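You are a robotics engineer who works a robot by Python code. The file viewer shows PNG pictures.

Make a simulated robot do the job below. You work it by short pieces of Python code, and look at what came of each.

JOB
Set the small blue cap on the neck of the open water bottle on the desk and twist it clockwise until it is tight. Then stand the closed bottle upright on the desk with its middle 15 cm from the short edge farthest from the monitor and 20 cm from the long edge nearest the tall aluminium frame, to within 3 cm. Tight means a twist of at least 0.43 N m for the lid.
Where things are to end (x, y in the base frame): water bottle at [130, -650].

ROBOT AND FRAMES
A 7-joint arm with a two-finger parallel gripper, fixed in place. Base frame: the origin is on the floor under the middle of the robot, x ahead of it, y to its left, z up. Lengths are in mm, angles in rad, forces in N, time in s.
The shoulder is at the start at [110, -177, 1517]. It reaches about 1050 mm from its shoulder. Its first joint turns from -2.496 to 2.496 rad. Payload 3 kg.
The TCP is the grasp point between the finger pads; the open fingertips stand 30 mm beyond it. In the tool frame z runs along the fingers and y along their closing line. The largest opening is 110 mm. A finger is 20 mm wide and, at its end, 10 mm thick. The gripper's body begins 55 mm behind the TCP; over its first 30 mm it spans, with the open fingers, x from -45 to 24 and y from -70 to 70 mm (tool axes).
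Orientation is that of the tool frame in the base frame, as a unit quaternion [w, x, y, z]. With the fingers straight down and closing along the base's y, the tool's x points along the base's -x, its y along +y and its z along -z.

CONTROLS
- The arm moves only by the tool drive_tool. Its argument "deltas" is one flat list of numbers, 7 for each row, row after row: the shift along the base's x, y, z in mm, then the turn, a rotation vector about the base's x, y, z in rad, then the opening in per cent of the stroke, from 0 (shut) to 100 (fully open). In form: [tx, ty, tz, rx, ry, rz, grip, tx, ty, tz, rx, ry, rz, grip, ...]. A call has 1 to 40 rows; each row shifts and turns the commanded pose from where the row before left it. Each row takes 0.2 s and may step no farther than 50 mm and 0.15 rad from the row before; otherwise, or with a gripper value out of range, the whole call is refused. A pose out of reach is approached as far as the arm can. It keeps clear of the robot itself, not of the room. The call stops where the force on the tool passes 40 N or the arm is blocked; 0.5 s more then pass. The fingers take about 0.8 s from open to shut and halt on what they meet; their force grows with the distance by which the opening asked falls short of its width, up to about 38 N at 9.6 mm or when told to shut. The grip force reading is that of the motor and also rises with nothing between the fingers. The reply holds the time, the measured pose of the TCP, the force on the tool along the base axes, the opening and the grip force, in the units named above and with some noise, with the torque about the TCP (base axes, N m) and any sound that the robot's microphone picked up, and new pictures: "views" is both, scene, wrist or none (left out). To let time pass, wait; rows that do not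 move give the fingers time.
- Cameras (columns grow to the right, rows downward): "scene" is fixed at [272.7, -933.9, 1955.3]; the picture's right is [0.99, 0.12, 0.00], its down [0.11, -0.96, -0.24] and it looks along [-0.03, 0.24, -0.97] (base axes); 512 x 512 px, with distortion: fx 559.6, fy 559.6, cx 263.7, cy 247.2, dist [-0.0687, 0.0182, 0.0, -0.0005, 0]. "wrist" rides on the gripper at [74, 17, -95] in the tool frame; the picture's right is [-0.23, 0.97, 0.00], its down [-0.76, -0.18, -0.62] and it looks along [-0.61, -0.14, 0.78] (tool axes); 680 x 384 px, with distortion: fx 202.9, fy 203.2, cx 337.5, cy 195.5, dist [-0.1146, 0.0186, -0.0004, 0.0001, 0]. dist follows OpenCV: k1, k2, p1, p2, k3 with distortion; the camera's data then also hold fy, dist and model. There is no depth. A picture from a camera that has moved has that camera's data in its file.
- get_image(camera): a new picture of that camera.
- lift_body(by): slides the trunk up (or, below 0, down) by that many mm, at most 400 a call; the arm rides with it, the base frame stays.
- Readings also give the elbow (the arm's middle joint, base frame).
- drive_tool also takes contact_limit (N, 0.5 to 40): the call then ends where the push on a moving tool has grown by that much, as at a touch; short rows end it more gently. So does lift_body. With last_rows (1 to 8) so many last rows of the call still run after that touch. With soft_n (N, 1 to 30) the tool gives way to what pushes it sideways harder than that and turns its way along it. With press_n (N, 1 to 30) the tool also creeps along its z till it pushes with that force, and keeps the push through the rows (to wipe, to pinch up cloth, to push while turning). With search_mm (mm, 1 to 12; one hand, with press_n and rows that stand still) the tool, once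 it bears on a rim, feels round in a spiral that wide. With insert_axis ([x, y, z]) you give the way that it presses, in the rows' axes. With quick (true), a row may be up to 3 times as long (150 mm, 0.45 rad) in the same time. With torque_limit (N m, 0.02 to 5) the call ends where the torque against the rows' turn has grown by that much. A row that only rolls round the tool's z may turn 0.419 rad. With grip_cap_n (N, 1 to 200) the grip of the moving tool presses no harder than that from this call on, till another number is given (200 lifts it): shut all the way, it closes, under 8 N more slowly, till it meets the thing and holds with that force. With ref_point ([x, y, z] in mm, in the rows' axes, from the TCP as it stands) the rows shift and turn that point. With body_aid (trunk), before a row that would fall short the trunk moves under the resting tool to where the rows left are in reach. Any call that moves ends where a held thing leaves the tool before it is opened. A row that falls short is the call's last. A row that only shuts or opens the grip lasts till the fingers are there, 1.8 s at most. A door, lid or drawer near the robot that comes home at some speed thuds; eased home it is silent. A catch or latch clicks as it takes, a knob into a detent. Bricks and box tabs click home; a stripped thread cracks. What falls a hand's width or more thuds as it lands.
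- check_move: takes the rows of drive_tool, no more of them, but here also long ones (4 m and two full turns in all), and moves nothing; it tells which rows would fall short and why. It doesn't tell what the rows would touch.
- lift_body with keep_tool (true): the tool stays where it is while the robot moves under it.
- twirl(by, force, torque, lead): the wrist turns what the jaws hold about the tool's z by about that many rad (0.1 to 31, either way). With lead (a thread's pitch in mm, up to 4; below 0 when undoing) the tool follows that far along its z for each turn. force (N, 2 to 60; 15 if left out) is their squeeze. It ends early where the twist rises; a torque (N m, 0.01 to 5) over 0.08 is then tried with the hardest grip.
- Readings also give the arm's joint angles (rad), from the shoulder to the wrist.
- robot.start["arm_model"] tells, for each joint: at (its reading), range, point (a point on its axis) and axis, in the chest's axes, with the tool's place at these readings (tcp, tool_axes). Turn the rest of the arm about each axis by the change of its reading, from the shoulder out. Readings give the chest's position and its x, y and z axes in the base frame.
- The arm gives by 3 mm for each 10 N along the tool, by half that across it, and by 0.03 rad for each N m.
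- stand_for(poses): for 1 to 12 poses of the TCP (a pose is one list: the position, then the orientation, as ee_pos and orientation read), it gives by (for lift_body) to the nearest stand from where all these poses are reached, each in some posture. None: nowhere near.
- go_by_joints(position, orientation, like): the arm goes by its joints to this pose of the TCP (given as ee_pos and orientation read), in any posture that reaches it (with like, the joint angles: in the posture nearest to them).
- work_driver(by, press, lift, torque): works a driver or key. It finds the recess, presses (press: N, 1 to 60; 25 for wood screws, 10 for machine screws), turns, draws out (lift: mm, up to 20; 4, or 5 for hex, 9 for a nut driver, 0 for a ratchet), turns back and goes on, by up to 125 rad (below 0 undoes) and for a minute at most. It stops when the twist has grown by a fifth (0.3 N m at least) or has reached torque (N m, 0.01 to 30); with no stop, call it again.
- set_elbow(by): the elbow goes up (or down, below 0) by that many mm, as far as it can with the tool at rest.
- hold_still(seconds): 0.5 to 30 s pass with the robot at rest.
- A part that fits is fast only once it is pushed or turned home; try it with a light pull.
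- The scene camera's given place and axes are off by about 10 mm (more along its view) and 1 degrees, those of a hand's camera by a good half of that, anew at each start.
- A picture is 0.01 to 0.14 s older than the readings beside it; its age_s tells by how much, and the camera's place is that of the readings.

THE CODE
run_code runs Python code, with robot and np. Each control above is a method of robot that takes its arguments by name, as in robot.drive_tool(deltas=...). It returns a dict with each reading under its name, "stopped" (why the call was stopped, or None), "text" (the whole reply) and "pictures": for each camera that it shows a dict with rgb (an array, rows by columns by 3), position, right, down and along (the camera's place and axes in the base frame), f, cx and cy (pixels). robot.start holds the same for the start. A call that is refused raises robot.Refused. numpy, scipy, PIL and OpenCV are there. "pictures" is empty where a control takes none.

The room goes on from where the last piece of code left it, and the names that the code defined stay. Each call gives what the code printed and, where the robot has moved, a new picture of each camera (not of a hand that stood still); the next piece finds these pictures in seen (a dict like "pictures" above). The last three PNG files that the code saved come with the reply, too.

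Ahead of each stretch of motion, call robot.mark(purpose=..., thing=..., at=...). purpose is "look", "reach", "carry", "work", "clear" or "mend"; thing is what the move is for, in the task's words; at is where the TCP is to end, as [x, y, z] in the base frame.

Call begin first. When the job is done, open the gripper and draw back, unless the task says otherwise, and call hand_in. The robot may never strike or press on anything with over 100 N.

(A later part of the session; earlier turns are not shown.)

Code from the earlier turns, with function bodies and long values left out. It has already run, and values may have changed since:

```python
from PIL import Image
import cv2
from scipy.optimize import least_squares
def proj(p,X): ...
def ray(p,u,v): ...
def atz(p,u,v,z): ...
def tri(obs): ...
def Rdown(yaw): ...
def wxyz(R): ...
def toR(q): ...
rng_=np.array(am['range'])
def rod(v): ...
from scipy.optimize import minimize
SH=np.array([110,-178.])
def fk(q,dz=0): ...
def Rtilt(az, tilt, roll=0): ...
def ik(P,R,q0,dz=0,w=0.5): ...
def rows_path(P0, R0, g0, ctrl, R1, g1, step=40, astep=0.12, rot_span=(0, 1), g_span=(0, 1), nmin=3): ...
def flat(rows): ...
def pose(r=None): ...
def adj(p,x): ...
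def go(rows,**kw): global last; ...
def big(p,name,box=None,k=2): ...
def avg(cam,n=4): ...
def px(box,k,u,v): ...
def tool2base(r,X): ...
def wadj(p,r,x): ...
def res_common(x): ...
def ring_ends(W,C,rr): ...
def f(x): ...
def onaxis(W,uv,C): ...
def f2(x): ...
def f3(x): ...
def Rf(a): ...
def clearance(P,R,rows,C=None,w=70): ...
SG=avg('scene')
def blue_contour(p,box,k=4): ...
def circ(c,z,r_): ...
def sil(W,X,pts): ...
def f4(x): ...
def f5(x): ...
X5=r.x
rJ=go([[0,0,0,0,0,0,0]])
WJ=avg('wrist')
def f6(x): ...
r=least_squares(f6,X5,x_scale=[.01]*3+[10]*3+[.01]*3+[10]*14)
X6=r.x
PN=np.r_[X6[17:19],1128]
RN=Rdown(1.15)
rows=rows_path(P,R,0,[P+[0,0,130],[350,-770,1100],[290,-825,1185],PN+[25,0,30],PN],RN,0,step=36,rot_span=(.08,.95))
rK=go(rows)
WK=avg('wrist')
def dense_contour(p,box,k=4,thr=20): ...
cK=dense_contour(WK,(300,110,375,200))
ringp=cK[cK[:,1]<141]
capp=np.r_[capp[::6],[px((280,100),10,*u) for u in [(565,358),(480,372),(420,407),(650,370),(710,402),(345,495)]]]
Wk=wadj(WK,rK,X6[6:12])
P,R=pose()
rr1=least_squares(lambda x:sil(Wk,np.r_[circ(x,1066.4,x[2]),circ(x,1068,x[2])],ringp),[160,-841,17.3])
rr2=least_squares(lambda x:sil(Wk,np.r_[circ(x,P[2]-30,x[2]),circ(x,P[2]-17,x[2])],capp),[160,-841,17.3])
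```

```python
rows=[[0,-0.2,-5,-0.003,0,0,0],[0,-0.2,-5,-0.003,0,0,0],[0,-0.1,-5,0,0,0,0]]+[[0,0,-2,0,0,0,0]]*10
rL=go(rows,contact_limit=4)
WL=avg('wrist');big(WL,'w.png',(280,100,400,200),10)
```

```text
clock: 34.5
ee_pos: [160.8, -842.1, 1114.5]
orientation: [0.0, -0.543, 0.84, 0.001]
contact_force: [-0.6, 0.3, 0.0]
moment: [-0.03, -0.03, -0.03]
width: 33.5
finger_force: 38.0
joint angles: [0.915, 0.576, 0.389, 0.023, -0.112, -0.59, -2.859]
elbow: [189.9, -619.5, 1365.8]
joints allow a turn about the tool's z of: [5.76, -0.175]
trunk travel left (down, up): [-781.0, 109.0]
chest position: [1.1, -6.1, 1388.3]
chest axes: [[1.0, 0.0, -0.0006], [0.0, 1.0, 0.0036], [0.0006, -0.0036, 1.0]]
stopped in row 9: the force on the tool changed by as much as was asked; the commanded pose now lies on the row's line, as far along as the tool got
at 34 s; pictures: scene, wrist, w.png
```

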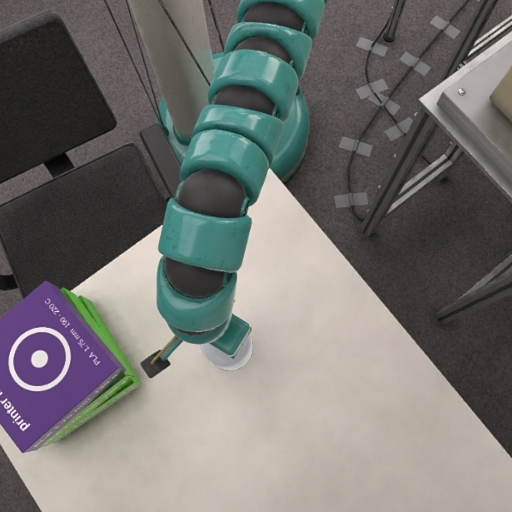

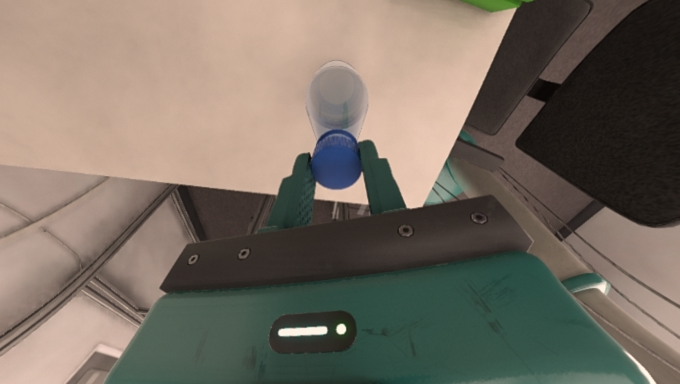

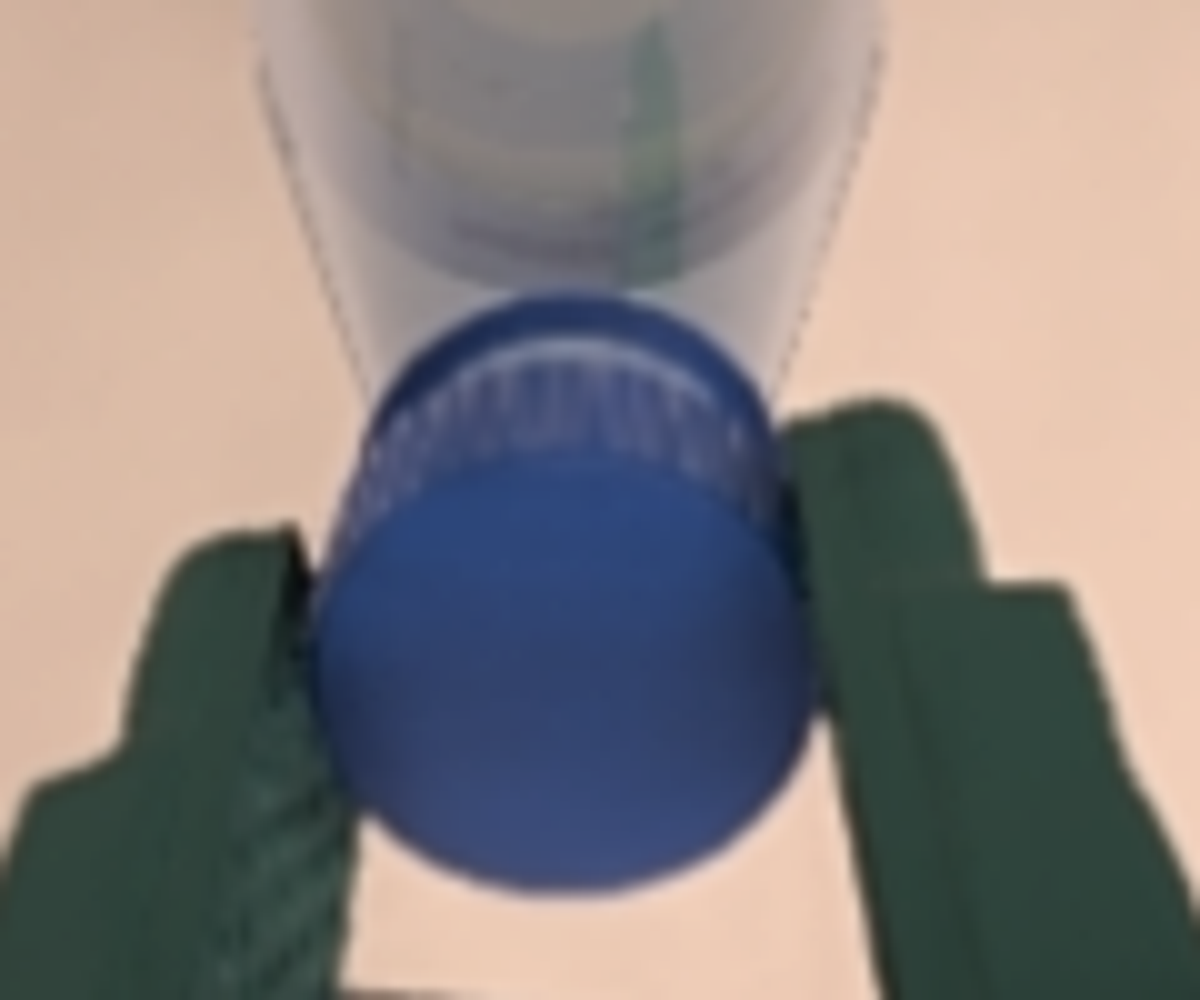

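```python
def offs(W,r_,vmax=139):
    c=dense_contour(W,(300,110,375,200));ringp=c[c[:,1]<vmax]
    Wk=wadj(W,r_,X6[6:12]);P,R=pose(r_)
    for rad in (16.6,17.2):
        a=least_squares(lambda x:sil(Wk,np.r_[circ(x,1066.4,rad),circ(x,1068,rad)],ringp),[160,-841]);print('ring',rad,a.x,a.fun.std())
    b=least_squares(lambda x:sil(Wk,np.r_[circ(x,P[2]-30,x[2]),circ(x,P[2]-17,x[2])],capp),[160,-841,17.3]);print('cap',b.x,b.fun.std())
    print('cam in tool',R.inv().apply(W['position']-P), R.apply([0,0,1]))
offs(WL,rL)
```

```text
ring 16.6 [ 159.372 -841.318] 0.4290705051714177
ring 17.2 [ 159.784 -840.76 ] 0.5461634110115098
cap [ 159.392 -843.072   16.952] 0.39051095956857385
cam in tool [ 74.004  18.116 -94.45 ] [-0.001  0.002 -1.   ]
at 34 s; pictures: none, as the robot has not moved
```

```python
rows=[[-0.3,1.6,0,0,0,0,0],[0,0,-0.5,0,0,0,0]]+[[0,0,-1.5,0,0,0,0]]*10
rM=go(rows,contact_limit=5)
WM=avg('wrist');big(WM,'w.png',(280,100,400,200),10);offs(WM,rM)
```

```text
clock: 36.8
ee_pos: [159.6, -839.9, 1105.4]
orientation: [0.0, -0.543, 0.84, 0.001]
contact_force: [1.5, 0.9, -0.1]
moment: [-0.04, -0.08, 0.01]
width: 33.5
finger_force: 37.8
joint angles: [0.899, 0.572, 0.401, 0.019, -0.106, -0.583, -2.864]
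elbow: [189.9, -620.3, 1364.8]
joints allow a turn about the tool's z of: [5.76, -0.175]
trunk travel left (down, up): [-781.0, 109.0]
chest position: [1.2, -6.0, 1388.3]
chest axes: [[1.0, 0.0, -0.0007], [0.0, 1.0, 0.0035], [0.0007, -0.0035, 1.0]]
stopped in row 9: the force on the tool changed by as much as was asked; the commanded pose now lies on the row's line, as far along as the tool got
ring 16.6 [ 159.131 -841.232] 0.3069908699899298
ring 17.2 [ 159.522 -840.693] 0.38709274740466854
cap [ 159.567 -841.236   17.119] 0.3870112093268779
cam in tool [ 74.313  17.101 -95.452] [-0.001  0.002 -1.   ]
at 37 s; pictures: scene, wrist, w.png
```

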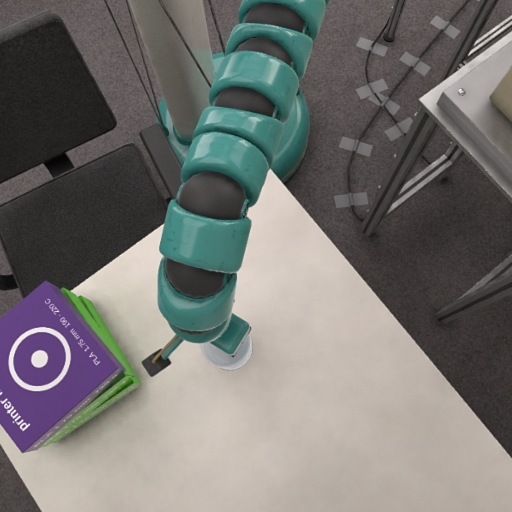

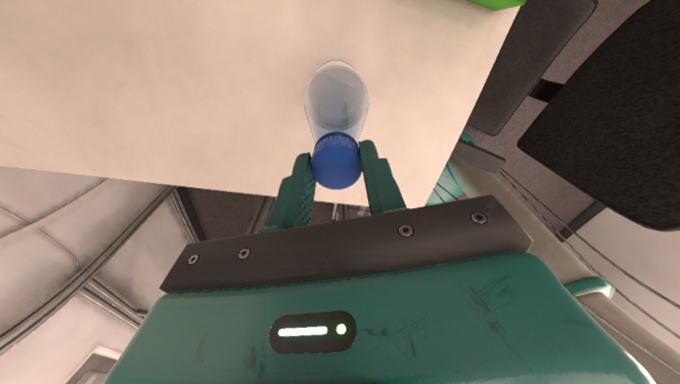

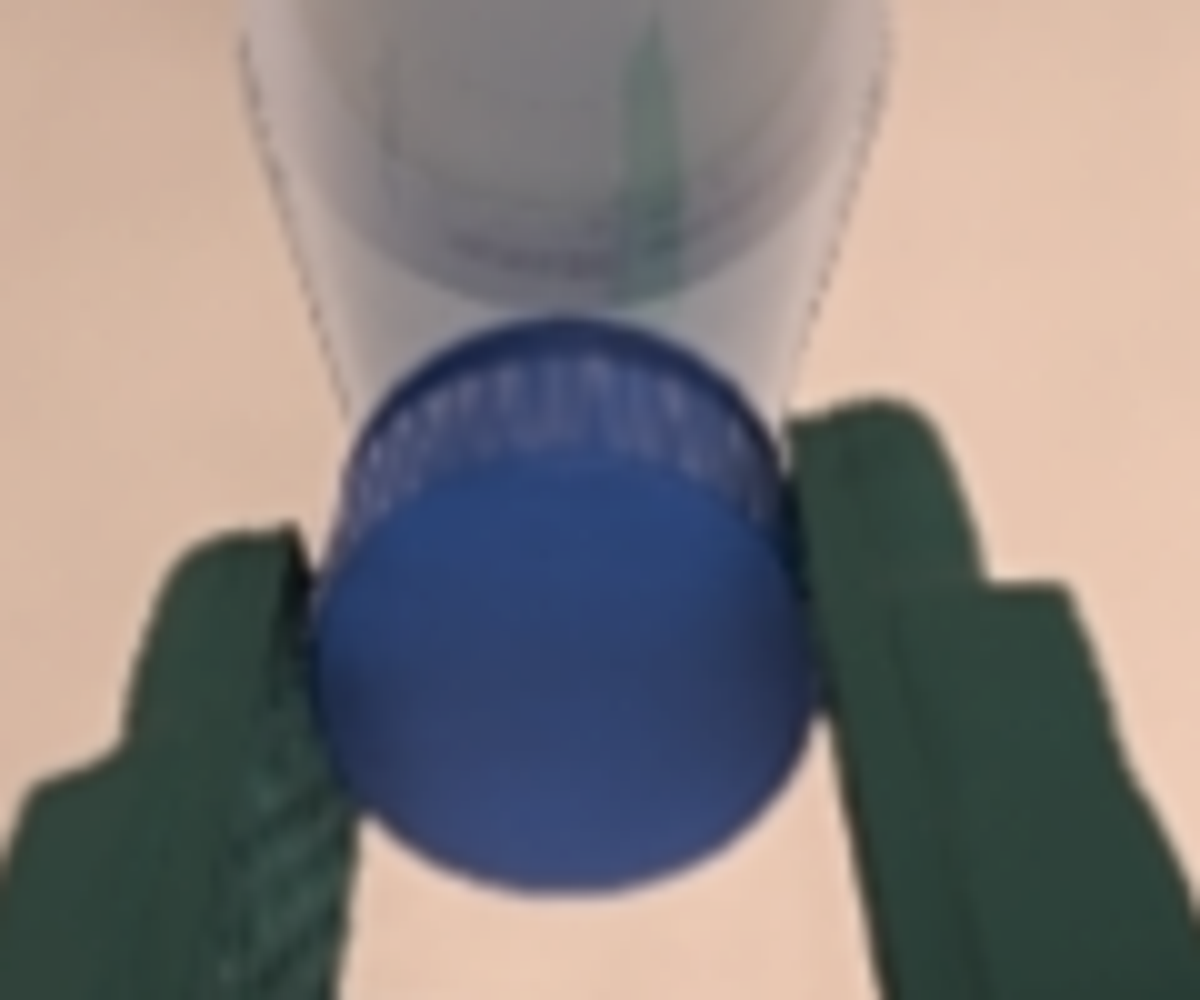

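```python
SM=avg('scene')
robot.mark(purpose='work',thing='small blue cap',at=[159.6,-840.,1102.])
_,R=pose();ax=np.array([0,0,-1.])
rows=[[0,0,0,0,0,0,0]]+[[0,0,0,*(ax*a),0] for a in [0.1]+[0.2]*17+[0.1]*21]
rN=go(rows,press_n=18,torque_limit=0.3)
WN=avg('wrist');big(WN,'w.png',(280,50,400,200),8)
```

```text
clock: 44.5
ee_pos: [160.7, -842.2, 1101.7]
orientation: [0.002, 0.976, -0.218, -0.001]
contact_force: [-0.9, 0.5, 0.5]
moment: [0.01, 0.0, 0.02]
width: 33.6
finger_force: 38.1
joint angles: [0.909, 0.564, 0.393, 0.03, -0.089, -0.588, 1.874]
elbow: [189.4, -620.8, 1354.4]
joints allow a turn about the tool's z of: [1.047, -4.887]
trunk travel left (down, up): [-781.0, 109.0]
chest position: [1.0, -6.1, 1388.1]
chest axes: [[1.0, -0.0001, -0.0005], [0.0001, 1.0, 0.0036], [0.0005, -0.0036, 1.0]]
stopped in row 32: the torque grew by the amount asked; the commanded pose is now the measured one
at 44 s; pictures: scene, wrist, w.png
```

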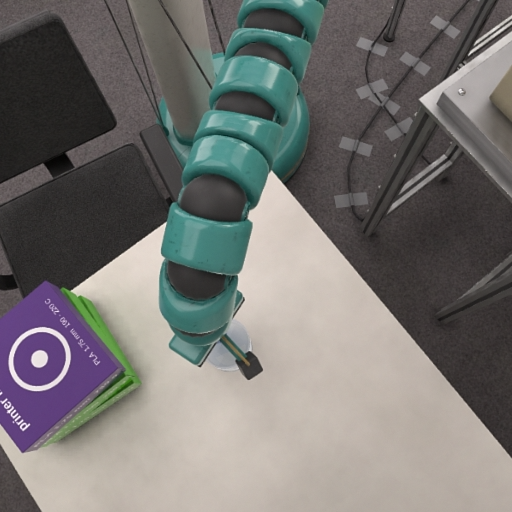

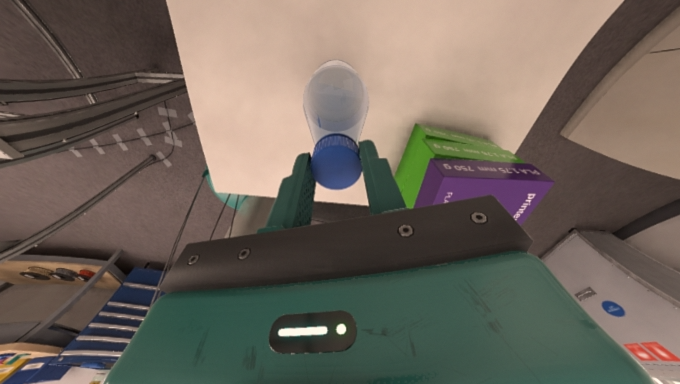

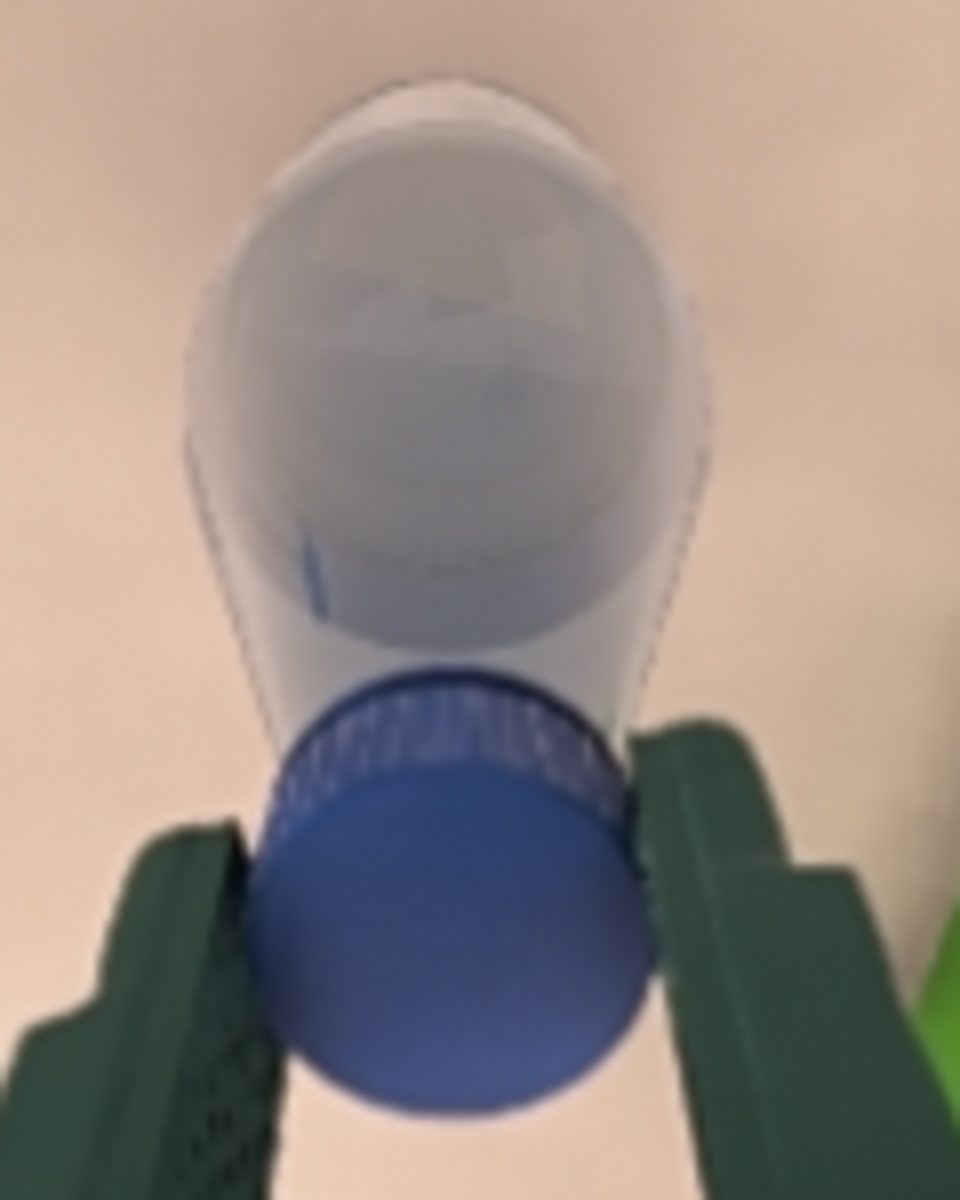

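```python
rows=[[0,0,0,0,0,0,0]]*4+[[0,0,0,*(ax*0.03),0]]*18
rO=go(rows,press_n=28,torque_limit=0.58)
WO=avg('wrist');big(WO,'w.png',(280,50,400,200),8)
```

```text
clock: 51.6
ee_pos: [160.4, -843.9, 1101.7]
orientation: [0.009, 0.887, -0.462, -0.002]
contact_force: [-0.9, -1.0, 28.6]
moment: [0.06, 0.02, 0.39]
width: 33.6
finger_force: 37.8
joint angles: [0.929, 0.56, 0.377, 0.028, -0.089, -0.583, 2.405]
elbow: [188.8, -623.0, 1350.6]
joints allow a turn about the tool's z of: [0.524, -5.411]
trunk travel left (down, up): [-781.0, 109.0]
chest position: [-0.0, -0.4, 1390.0]
chest axes: [[1.0, -0.0001, 0.0001], [0.0001, 1.0, 0.0007], [-0.0001, -0.0007, 1.0]]
at 52 s; pictures: scene, wrist, w.png
```

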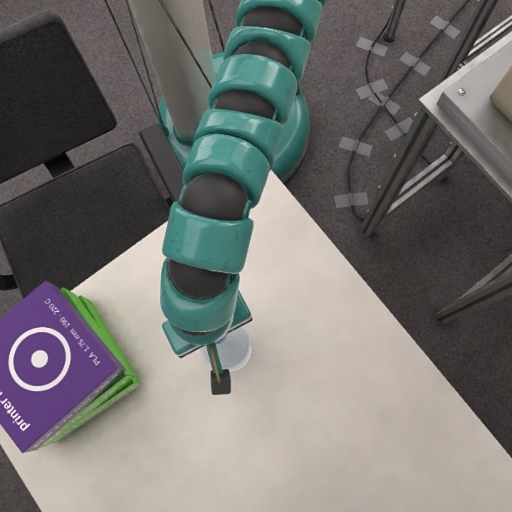

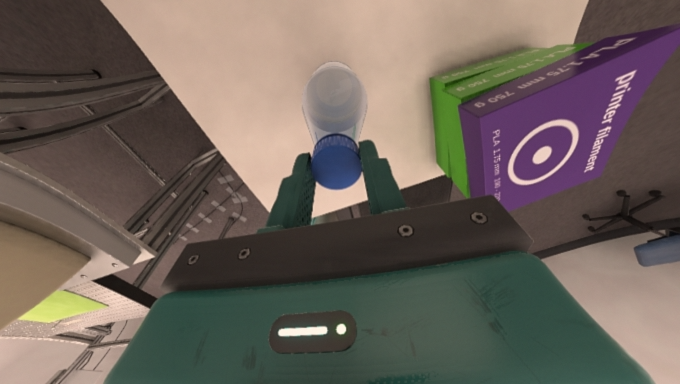

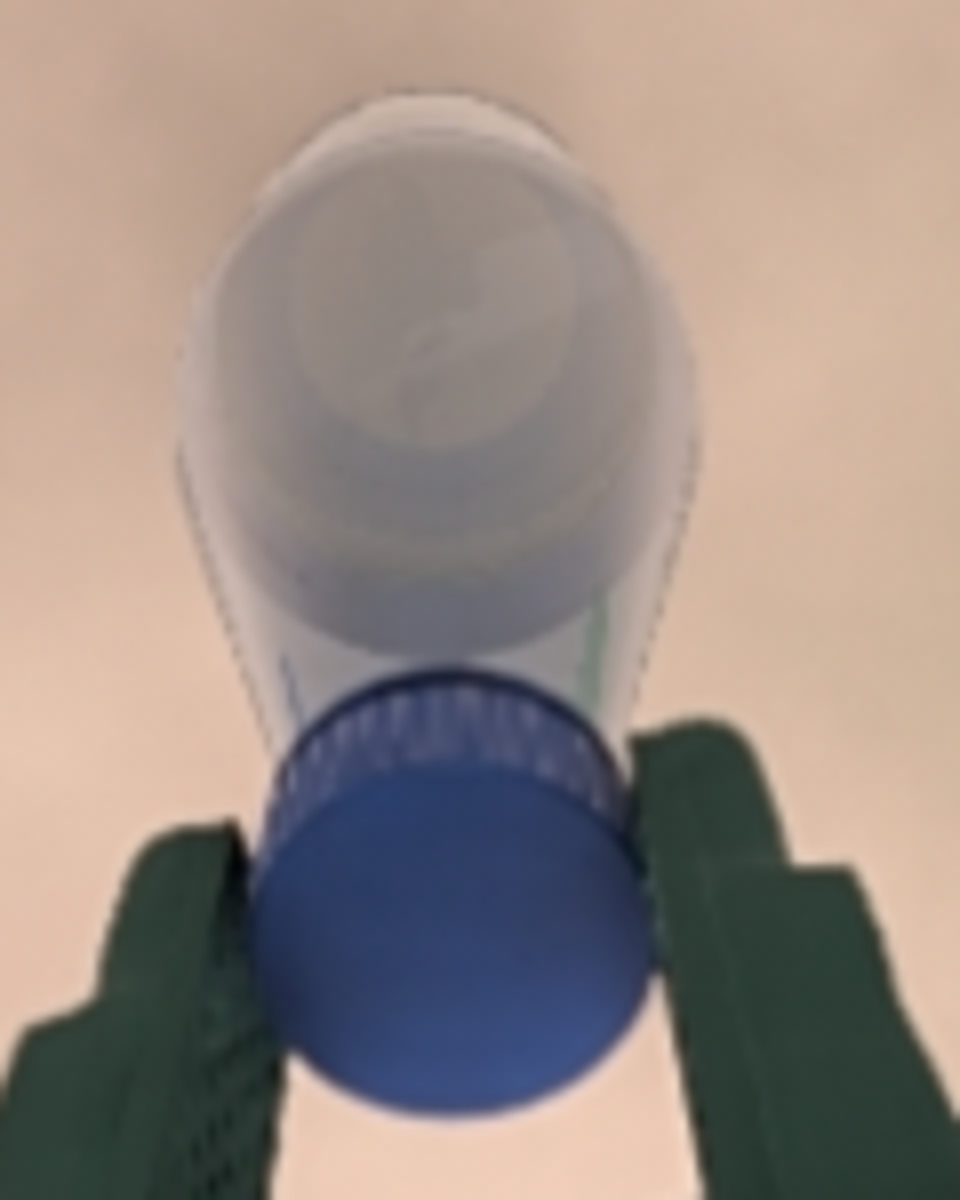

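```python
for i in range(3):
    h=robot.hold_still(seconds=0.5);print(h['clock'],h['mean force'],h['moment'],h['ee_pos'])
SO=avg('scene')
def crop(p,box,k): 
    I=Image.fromarray(p['rgb']).crop(box);return np.array(I.resize((I.width*k,I.height*k),Image.BICUBIC))
Image.fromarray(np.vstack([np.clip(crop(p,(305,125,370,160),14)*1.7,0,255).astype(np.uint8) for p in (WM,WN,WO)])).save('w.png')
Image.fromarray(np.hstack([crop(p,(195,310,260,380),7) for p in (SG,SM,SO)])).save('s.png')
```

```text
52.1 [-0.83, -0.31, 28.59] [0.0, 0.23, 0.44] [160.3, -844.0, 1101.7]
52.6 [-1.39, -0.42, 28.5] [-0.01, 0.18, 0.46] [160.3, -844.0, 1101.7]
53.1 [-1.12, -0.46, 28.51] [0.05, 0.15, 0.43] [160.3, -844.0, 1101.7]
at 53 s; pictures: scene, wrist, w.png, s.png
```

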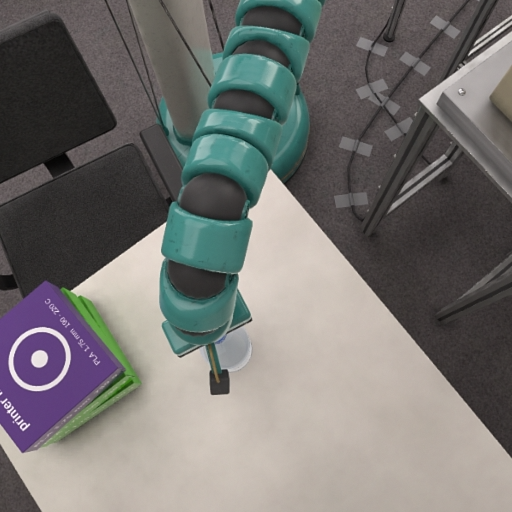

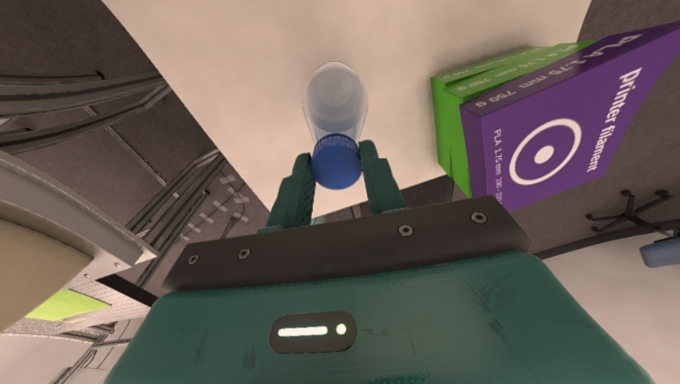

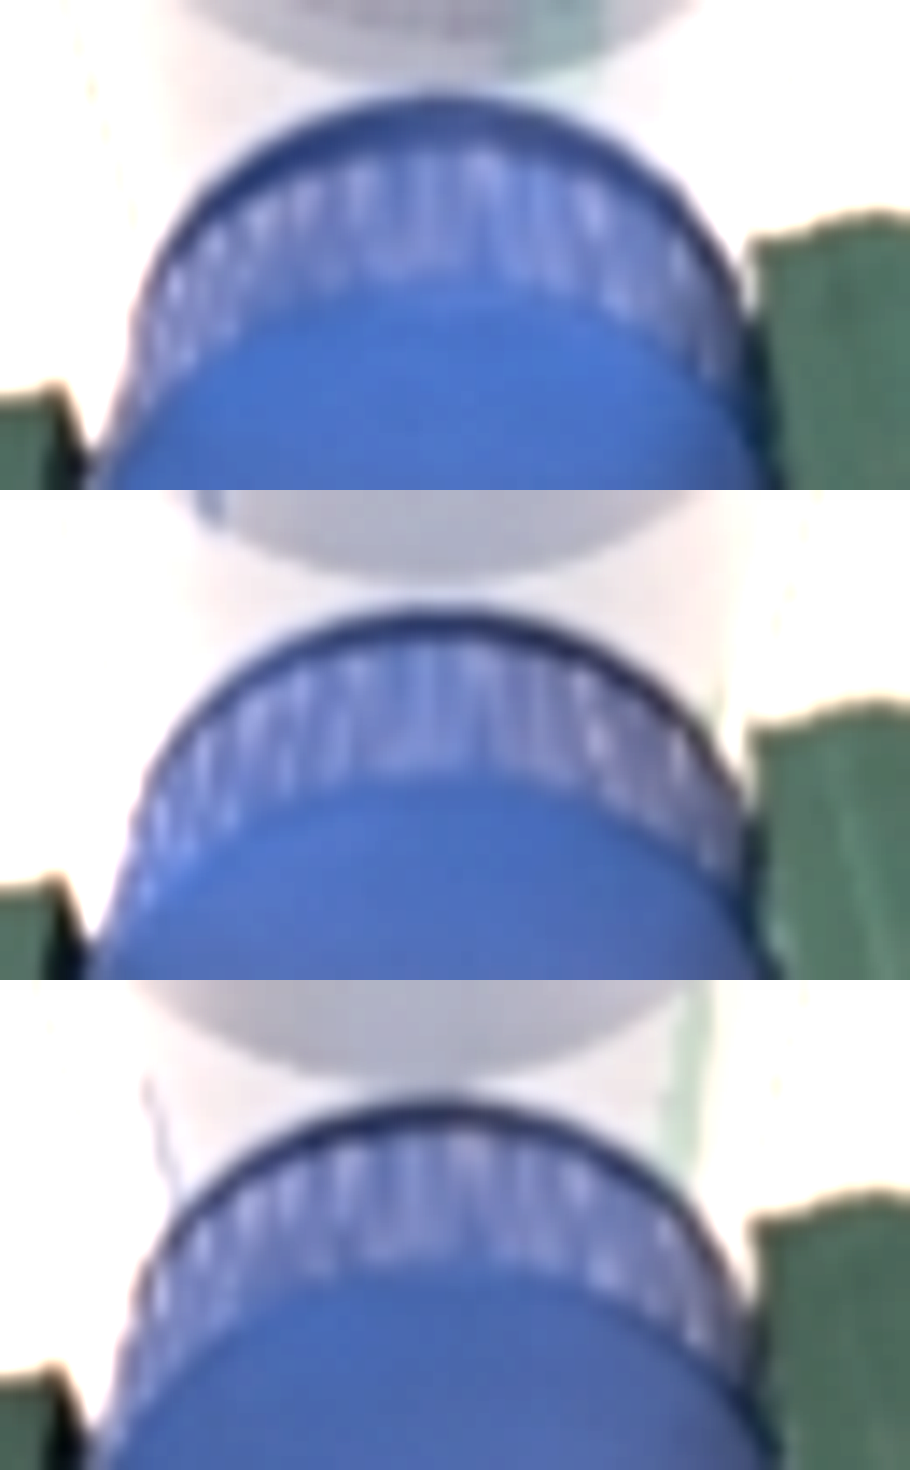

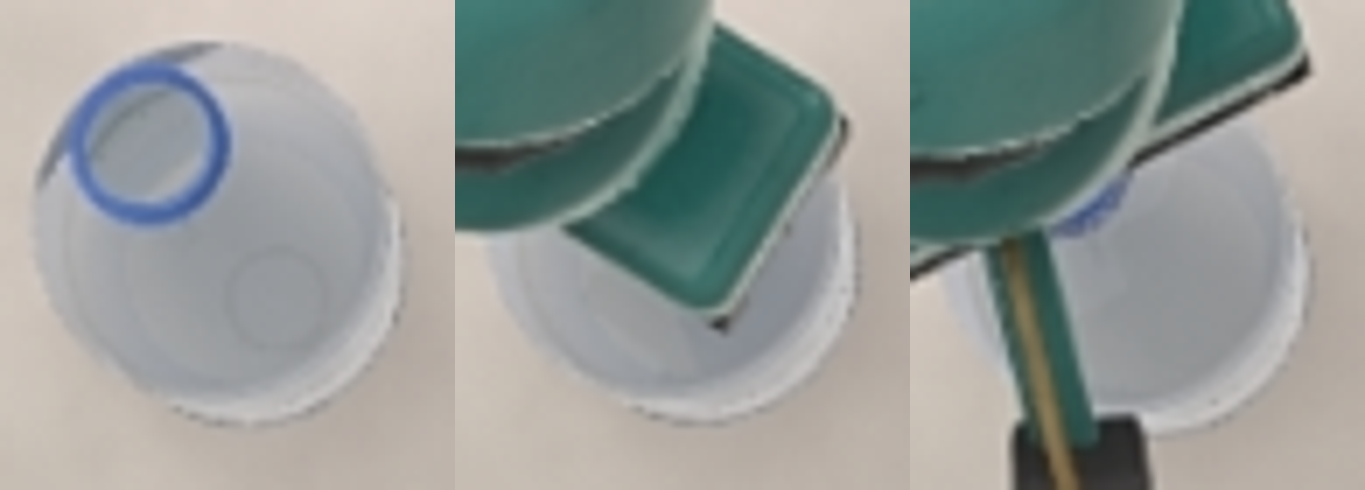

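```python
rP=go([[0,0,-1.1,0,0,0,0],[0,0,-1.1,0,0,0,0],[0,0,0,0,0,0,0],[0,0,0,0,0,0,0]],views='none')
```

```text
clock: 54.0
ee_pos: [160.2, -843.9, 1101.7]
orientation: [0.006, 0.886, -0.464, -0.001]
contact_force: [-0.6, 0.1, 30.7]
mean force: [-0.75, -0.62, 30.74]
moment: [0.02, 0.12, 0.38]
width: 33.6
finger_force: 38.2
joint angles: [0.935, 0.562, 0.375, 0.026, -0.086, -0.581, 2.41]
elbow: [189.9, -623.4, 1352.1]
joints allow a turn about the tool's z of: [0.524, -5.411]
trunk travel left (down, up): [-781.0, 109.0]
chest position: [-0.0, -0.1, 1390.0]
chest axes: [[1.0, 0.0, 0.0001], [0.0, 1.0, 0.0005], [-0.0001, -0.0005, 1.0]]
at 54 s; pictures: scene, wrist
```

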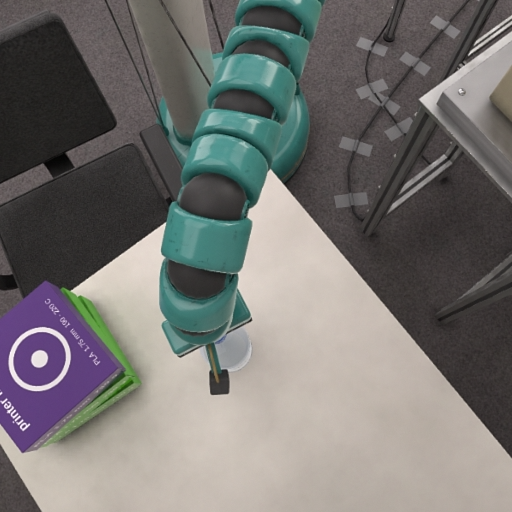

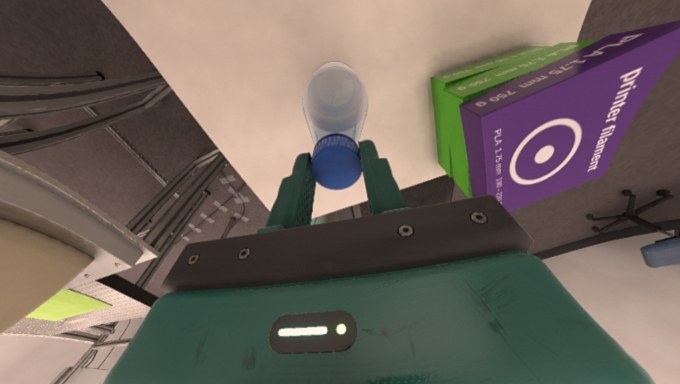

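```python
rows=[[0,0,-1.7,0,0,0,0]]*3+[[0,0,0,*(ax*0.03),0]]*6
rQ=go(rows,views='none',torque_limit=0.3)
for i in range(4):
    h=robot.hold_still(seconds=0.5);print(h['clock'],h['mean force'],h['moment'],h['ee_pos'])
```

```text
clock: 55.1
ee_pos: [160.4, -845.9, 1101.6]
orientation: [0.004, 0.886, -0.464, -0.001]
contact_force: [-1.2, 1.7, 2.9]
moment: [0.05, 0.07, 0.04]
width: 33.6
finger_force: 37.9
joint angles: [0.93, 0.564, 0.379, 0.028, -0.087, -0.586, 2.403]
elbow: [188.8, -621.9, 1353.9]
joints allow a turn about the tool's z of: [0.524, -5.411]
trunk travel left (down, up): [-781.0, 109.0]
chest position: [1.6, -4.5, 1390.1]
chest axes: [[1.0, 0.0, -0.0005], [0.0, 1.0, 0.0036], [0.0005, -0.0036, 1.0]]
stops so far: 1, the hardest at 41 N
stopped in row 4: the force on the tool passed its limit at 41 N (the readings are from after the stop); the commanded pose is now the measured one
55.7 [-0.92, 1.4, 2.28] [0.03, 0.01, 0.03] [161.5, -845.3, 1102.0]
56.2 [-0.55, 0.65, 2.51] [0.07, 0.02, -0.01] [161.5, -845.2, 1102.0]
56.7 [-0.41, 0.76, 2.37] [0.06, -0.03, 0.01] [161.4, -845.3, 1102.0]
57.2 [-0.25, 1.03, 2.8] [0.07, 0.0, 0.0] [161.5, -845.3, 1102.0]
at 57 s; hardest force stop 41 N; pictures: scene, wrist
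```

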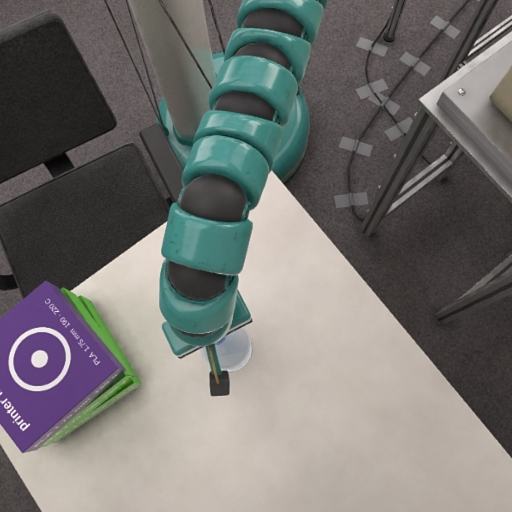

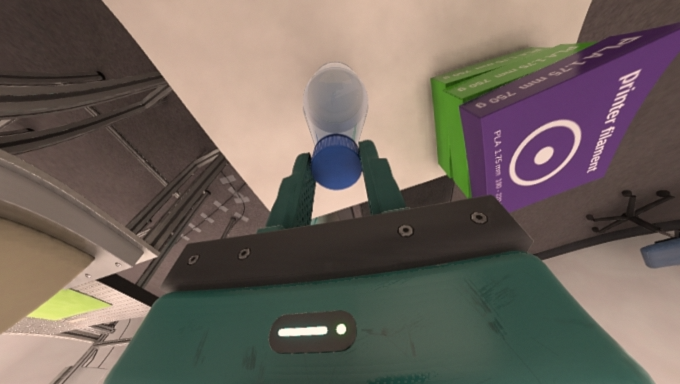

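```python
robot.mark(purpose='work',thing='small blue cap',at=[160.5,-845.,1101.7])
rR=go([[0,0,0,0,0,0,0]]*6,press_n=30,views='none')
Fz=robot.hold_still(seconds=0.5)['mean force'][2];print(Fz)
for i in range(6):
    if Fz>34 or Fz<24:break
    last=robot.drive_tool(deltas=[0,0,-1.0,0,0,0,0]+[0]*21);Fz=last['mean force'][2];print(last['mean force'],last['contact_force'],last['moment'],last['ee_pos'],last['stopped'])
```

```text
clock: 58.6
ee_pos: [159.4, -845.8, 1102.8]
orientation: [0.008, 0.886, -0.464, 0.002]
contact_force: [-0.5, 3.2, 30.6]
mean force: [-0.69, 2.98, 24.6]
moment: [0.1, 0.04, 0.02]
width: 33.6
finger_force: 37.9
joint angles: [0.948, 0.564, 0.368, 0.024, -0.082, -0.579, 2.412]
elbow: [188.3, -626.4, 1354.7]
joints allow a turn about the tool's z of: [0.524, -5.411]
trunk travel left (down, up): [-781.0, 109.0]
chest position: [-0.3, -1.2, 1390.6]
chest axes: [[1.0, 0.0001, 0.0001], [-0.0001, 1.0, 0.0001], [-0.0001, -0.0001, 1.0]]
stops so far: 1, the hardest at 41 N
30.34
[-0.06, 3.56, 31.77] [0.1, 4.2, 31.7] [0.0, 0.09, 0.0] [159.2, -845.9, 1102.8] None
[-0.32, 3.52, 35.63] [-0.1, 2.9, 34.6] [-0.04, 0.09, 0.0] [159.1, -846.3, 1102.8] None
at 61 s; pictures: scene, wrist
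```

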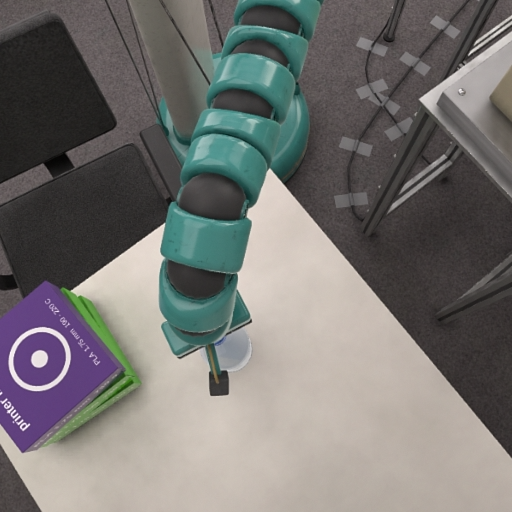

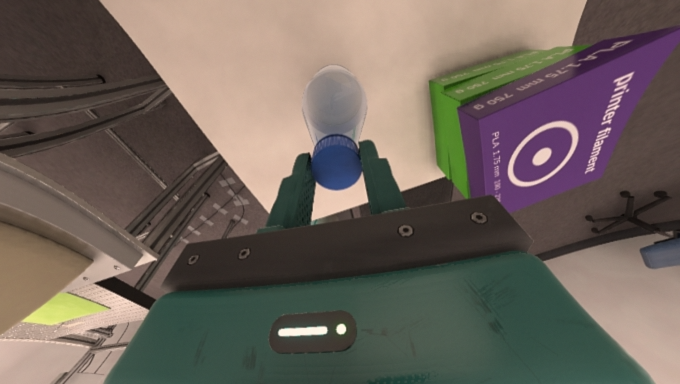

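```python
def cop(r_):
    F=np.array(r_['mean force']);M=np.array(r_['moment']);n=F[2]+7.1
    return np.round([(-.342*F[0]-M[1])/n*1000,(M[0]-.342*F[1])/n*1000],1)
last=robot.drive_tool(deltas=[0,2,0,0,0,0,0]*2+[0]*21);print(last['mean force'],last['moment'],last['ee_pos'],last['stopped'],cop(last),pose()[1].apply([0,0,1]))
```

```text
[-1.56, -1.35, 34.99] [-0.22, 0.1, -0.09] [160.0, -844.2, 1101.8] None [10.3  5.7] [-0.006 -0.028 -1.   ]
at 62 s; pictures: scene, wrist
```

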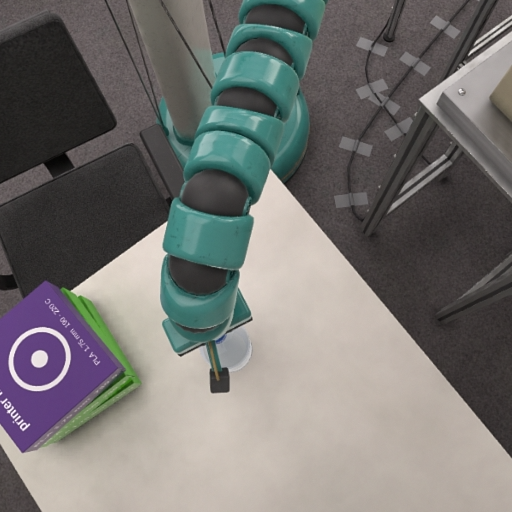

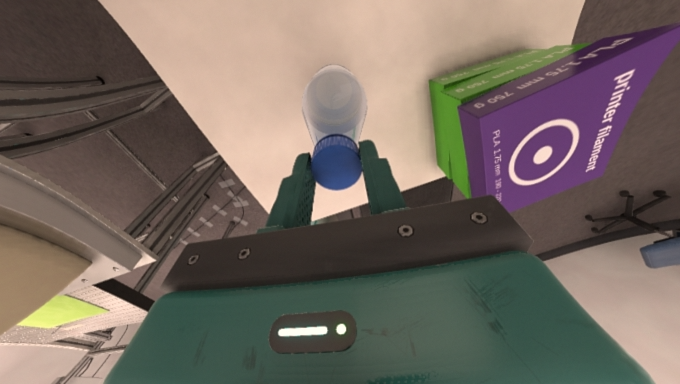

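```python
for i in range(3):
    last=robot.drive_tool(deltas=[0,0,0,0,0,-0.025,0]*4);print(last['contact_force'],last['moment'],last['ee_pos'],last['stopped'],last['joint angles'][6])
    if last['stopped'] or last['moment'][2]>0.54:break
for i in range(3):
    h=robot.hold_still(seconds=0.5);print(h['clock'],h['mean force'],h['moment'],h['ee_pos'],cop(h))
```

```text
[-0.2, 1.7, 33.5] [-0.14, 0.01, 0.45] [160.5, -843.2, 1102.9] None 2.489
[-1.4, -0.3, 35.3] [0.04, 0.09, 0.49] [160.4, -842.7, 1103.0] None 2.585
[-1.2, 0.0, 36.3] [0.06, 0.07, 0.52] [161.2, -842.7, 1101.8] None 2.684
65.6 [-0.83, -0.77, 36.5] [0.11, 0.14, 0.5] [161.1, -842.7, 1101.8] [3.3 8.6]
66.1 [-1.21, -0.92, 36.52] [0.14, 0.14, 0.47] [161.1, -842.7, 1101.8] [ 6.3 10.4]
66.6 [-1.04, -0.84, 36.33] [0.08, 0.09, 0.51] [161.1, -842.7, 1101.7] [6.1 8.5]
at 67 s; pictures: scene, wrist
```

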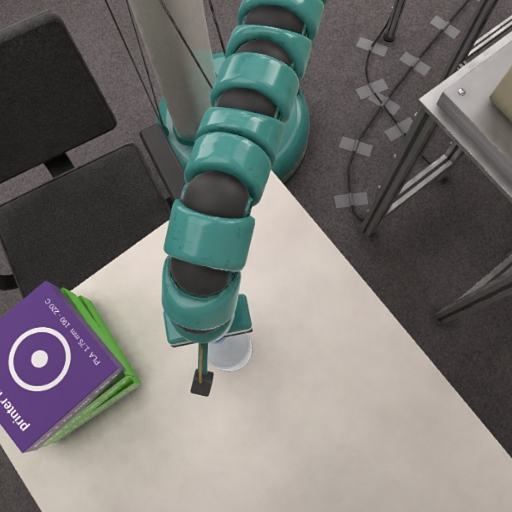

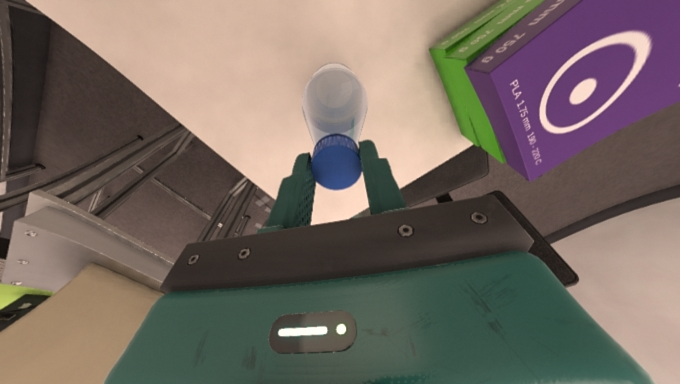

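```python
last=robot.drive_tool(deltas=[0,0,0,0,0,-0.025,0]*8,torque_limit=0.2);print(last['text'])
for i in range(3):
    h=robot.hold_still(seconds=0.5);print(h['clock'],h['mean force'],h['moment'],h['ee_pos'],cop(h))
WS=avg('wrist')
Image.fromarray(np.vstack([np.clip(crop(p,(305,125,370,160),14)*1.7,0,255).astype(np.uint8) for p in (WN,WO,WS)])).save('w.png')
```

```text
clock: 68.5
ee_pos: [160.9, -842.5, 1101.7]
orientation: [0.01, 0.749, -0.663, 0.0]
contact_force: [-0.6, -0.4, 34.8]
moment: [0.02, 0.27, 0.55]
width: 33.2
finger_force: 38.2
joint angles: [0.925, 0.562, 0.379, 0.028, -0.091, -0.583, 2.894]
elbow: [190.0, -622.6, 1350.9]
joints allow a turn about the tool's z of: [0.0, -5.934]
trunk travel left (down, up): [-781.0, 109.0]
chest position: [-0.9, 0.3, 1389.8]
chest axes: [[1.0, 0.0, 0.0002], [0.0, 1.0, 0.0], [-0.0002, 0.0, 1.0]]
stops so far: 1, the hardest at 41 N
69.0 [-0.51, -0.93, 35.43] [0.01, 0.26, 0.53] [161.0, -842.6, 1101.7] [-2.   7.7]
69.5 [-0.18, -0.21, 36.17] [0.0, 0.26, 0.54] [161.0, -842.6, 1101.7] [-4.6  1.7]
70.0 [-0.12, -0.36, 36.1] [-0.03, 0.23, 0.45] [161.0, -842.6, 1101.7] [-4.4  2.2]
at 70 s; pictures: scene, wrist, w.png
```

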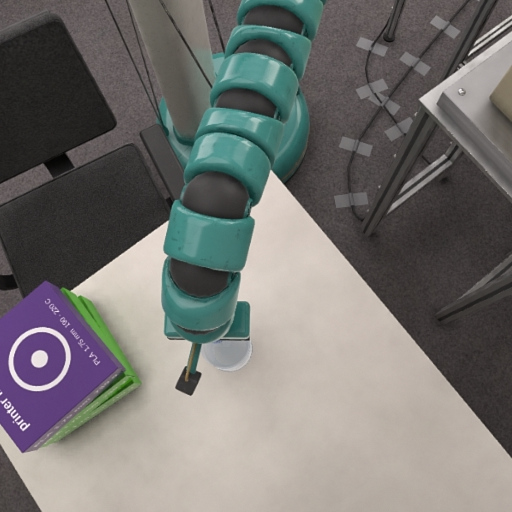

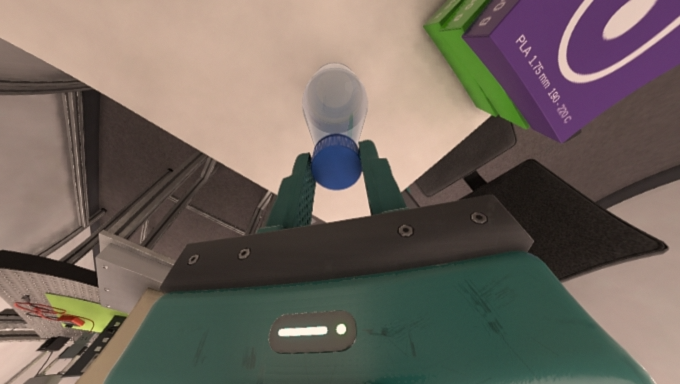

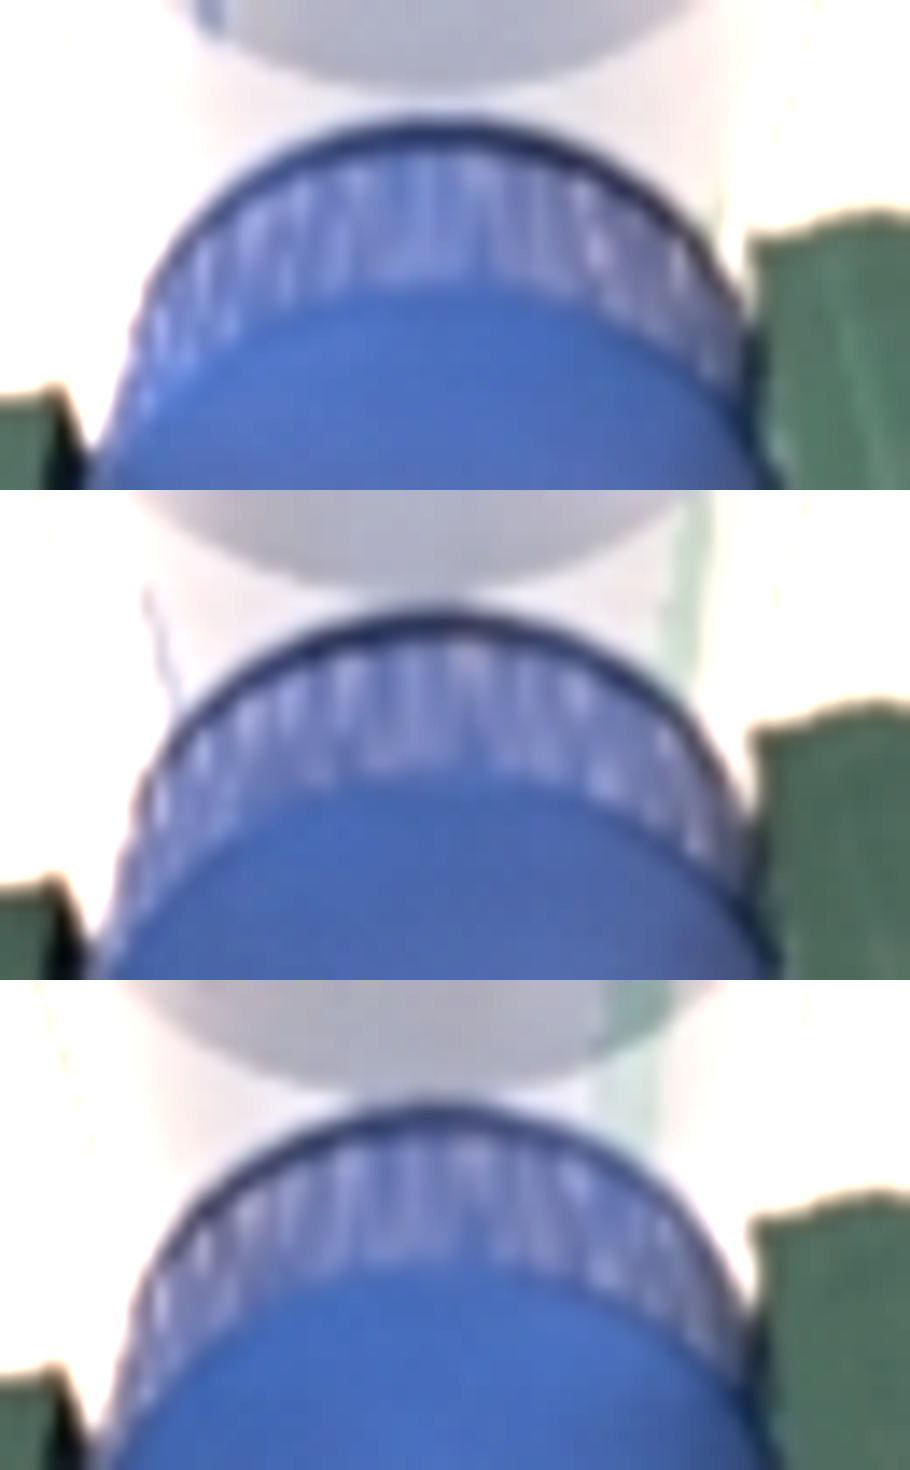

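```python
az=np.radians(-87)
for zr in (1034,1045,1055):
    q0=np.array([0.9,.35,.6,.1,.5,-.6,0]);o=[]
    for r_ in (640,600,570,540,510,480,460,440):
        T=np.r_[SH+r_*np.array([np.cos(az),np.sin(az)]),zr]
        rr_=minimize(lambda q:100*np.sum(fk(q)[1][:2,2]**2)+0.001*np.sum((q-q0)**2),q0,method='SLSQP',bounds=rng_,constraints=[{'type':'eq','fun':lambda q:(fk(q)[0]-T)/500}]);q0=rr_.x
        print(zr,r_,np.degrees(fk(q0)[1][:2,2]).round(1),q0)
print(fk(np.array(last['joint angles']),-42)[0])
```

```text
1034 640 [-0. -0.] [ 0.948  0.396  0.405  0.146  0.287 -0.624 -0.003]
1034 600 [-0.  0.] [ 0.683  0.339  0.598  0.154  0.545 -0.638 -0.003]
1034 570 [-0.8  4.9] [ 0.66   0.312  0.628  0.174  0.639 -0.681 -0.107]
1034 540 [-1.9 13.8] [ 0.573  0.389  0.628  0.096  0.321 -0.681 -0.262]
1034 510 [-1.5 17.8] [ 0.664  0.646  0.628 -0.136 -0.46  -0.493 -0.274]
1034 480 [-2.  23.9] [ 0.668  0.646  0.628 -0.143 -0.488 -0.522 -0.27 ]
1034 460 [-2.3 27.7] [ 0.672  0.646  0.628 -0.15  -0.506 -0.538 -0.268]
1034 440 [-2.6 31.3] [ 0.678  0.646  0.628 -0.158 -0.523 -0.553 -0.252]
1045 640 [ 0. -0.] [ 0.967  0.393  0.398  0.162  0.294 -0.641  0.003]
1045 600 [-0.  0.] [ 0.715  0.335  0.591  0.175  0.568 -0.656  0.003]
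1045 570 [-1.   6.2] [ 0.629  0.346  0.628  0.15   0.516 -0.681 -0.157]
1045 540 [-1.9 14.3] [ 0.569  0.41   0.628  0.088  0.252 -0.681 -0.288]
1045 510 [-1.6 18.6] [ 0.653  0.646  0.628 -0.125 -0.459 -0.511 -0.284]
1045 480 [-2.1 24.7] [ 0.656  0.646  0.628 -0.132 -0.488 -0.54  -0.284]
1045 460 [-2.4 28.5] [ 0.661  0.646  0.628 -0.139 -0.506 -0.557 -0.271]
1045 440 [-2.7 32.2] [ 0.666  0.646  0.628 -0.147 -0.524 -0.572 -0.263]
1055 640 [ 0. -0.] [ 0.965  0.397  0.401  0.166  0.292 -0.65  -0.003]
1055 600 [-0.  0.] [ 0.719  0.338  0.593  0.181  0.567 -0.666 -0.003]
1055 570 [-1.1  6.9] [ 0.614  0.37   0.628  0.136  0.433 -0.681 -0.015]
1055 540 [-2.  14.6] [ 0.566  0.428  0.628  0.081  0.193 -0.681 -0.288]
1055 510 [-1.7 19.2] [ 0.643  0.646  0.628 -0.115 -0.459 -0.528 -0.292]
1055 480 [-2.2 25.3] [ 0.646  0.646  0.628 -0.122 -0.489 -0.556 -0.285]
1055 460 [-2.5 29.2] [ 0.65   0.646  0.628 -0.129 -0.508 -0.573 -0.285]
1055 440 [-2.8 32.9] [ 0.656  0.646  0.628 -0.137 -0.526 -0.588 -0.278]
[ 161.127 -844.321 1103.534]
at 70 s; pictures: none, as the robot has not moved
```

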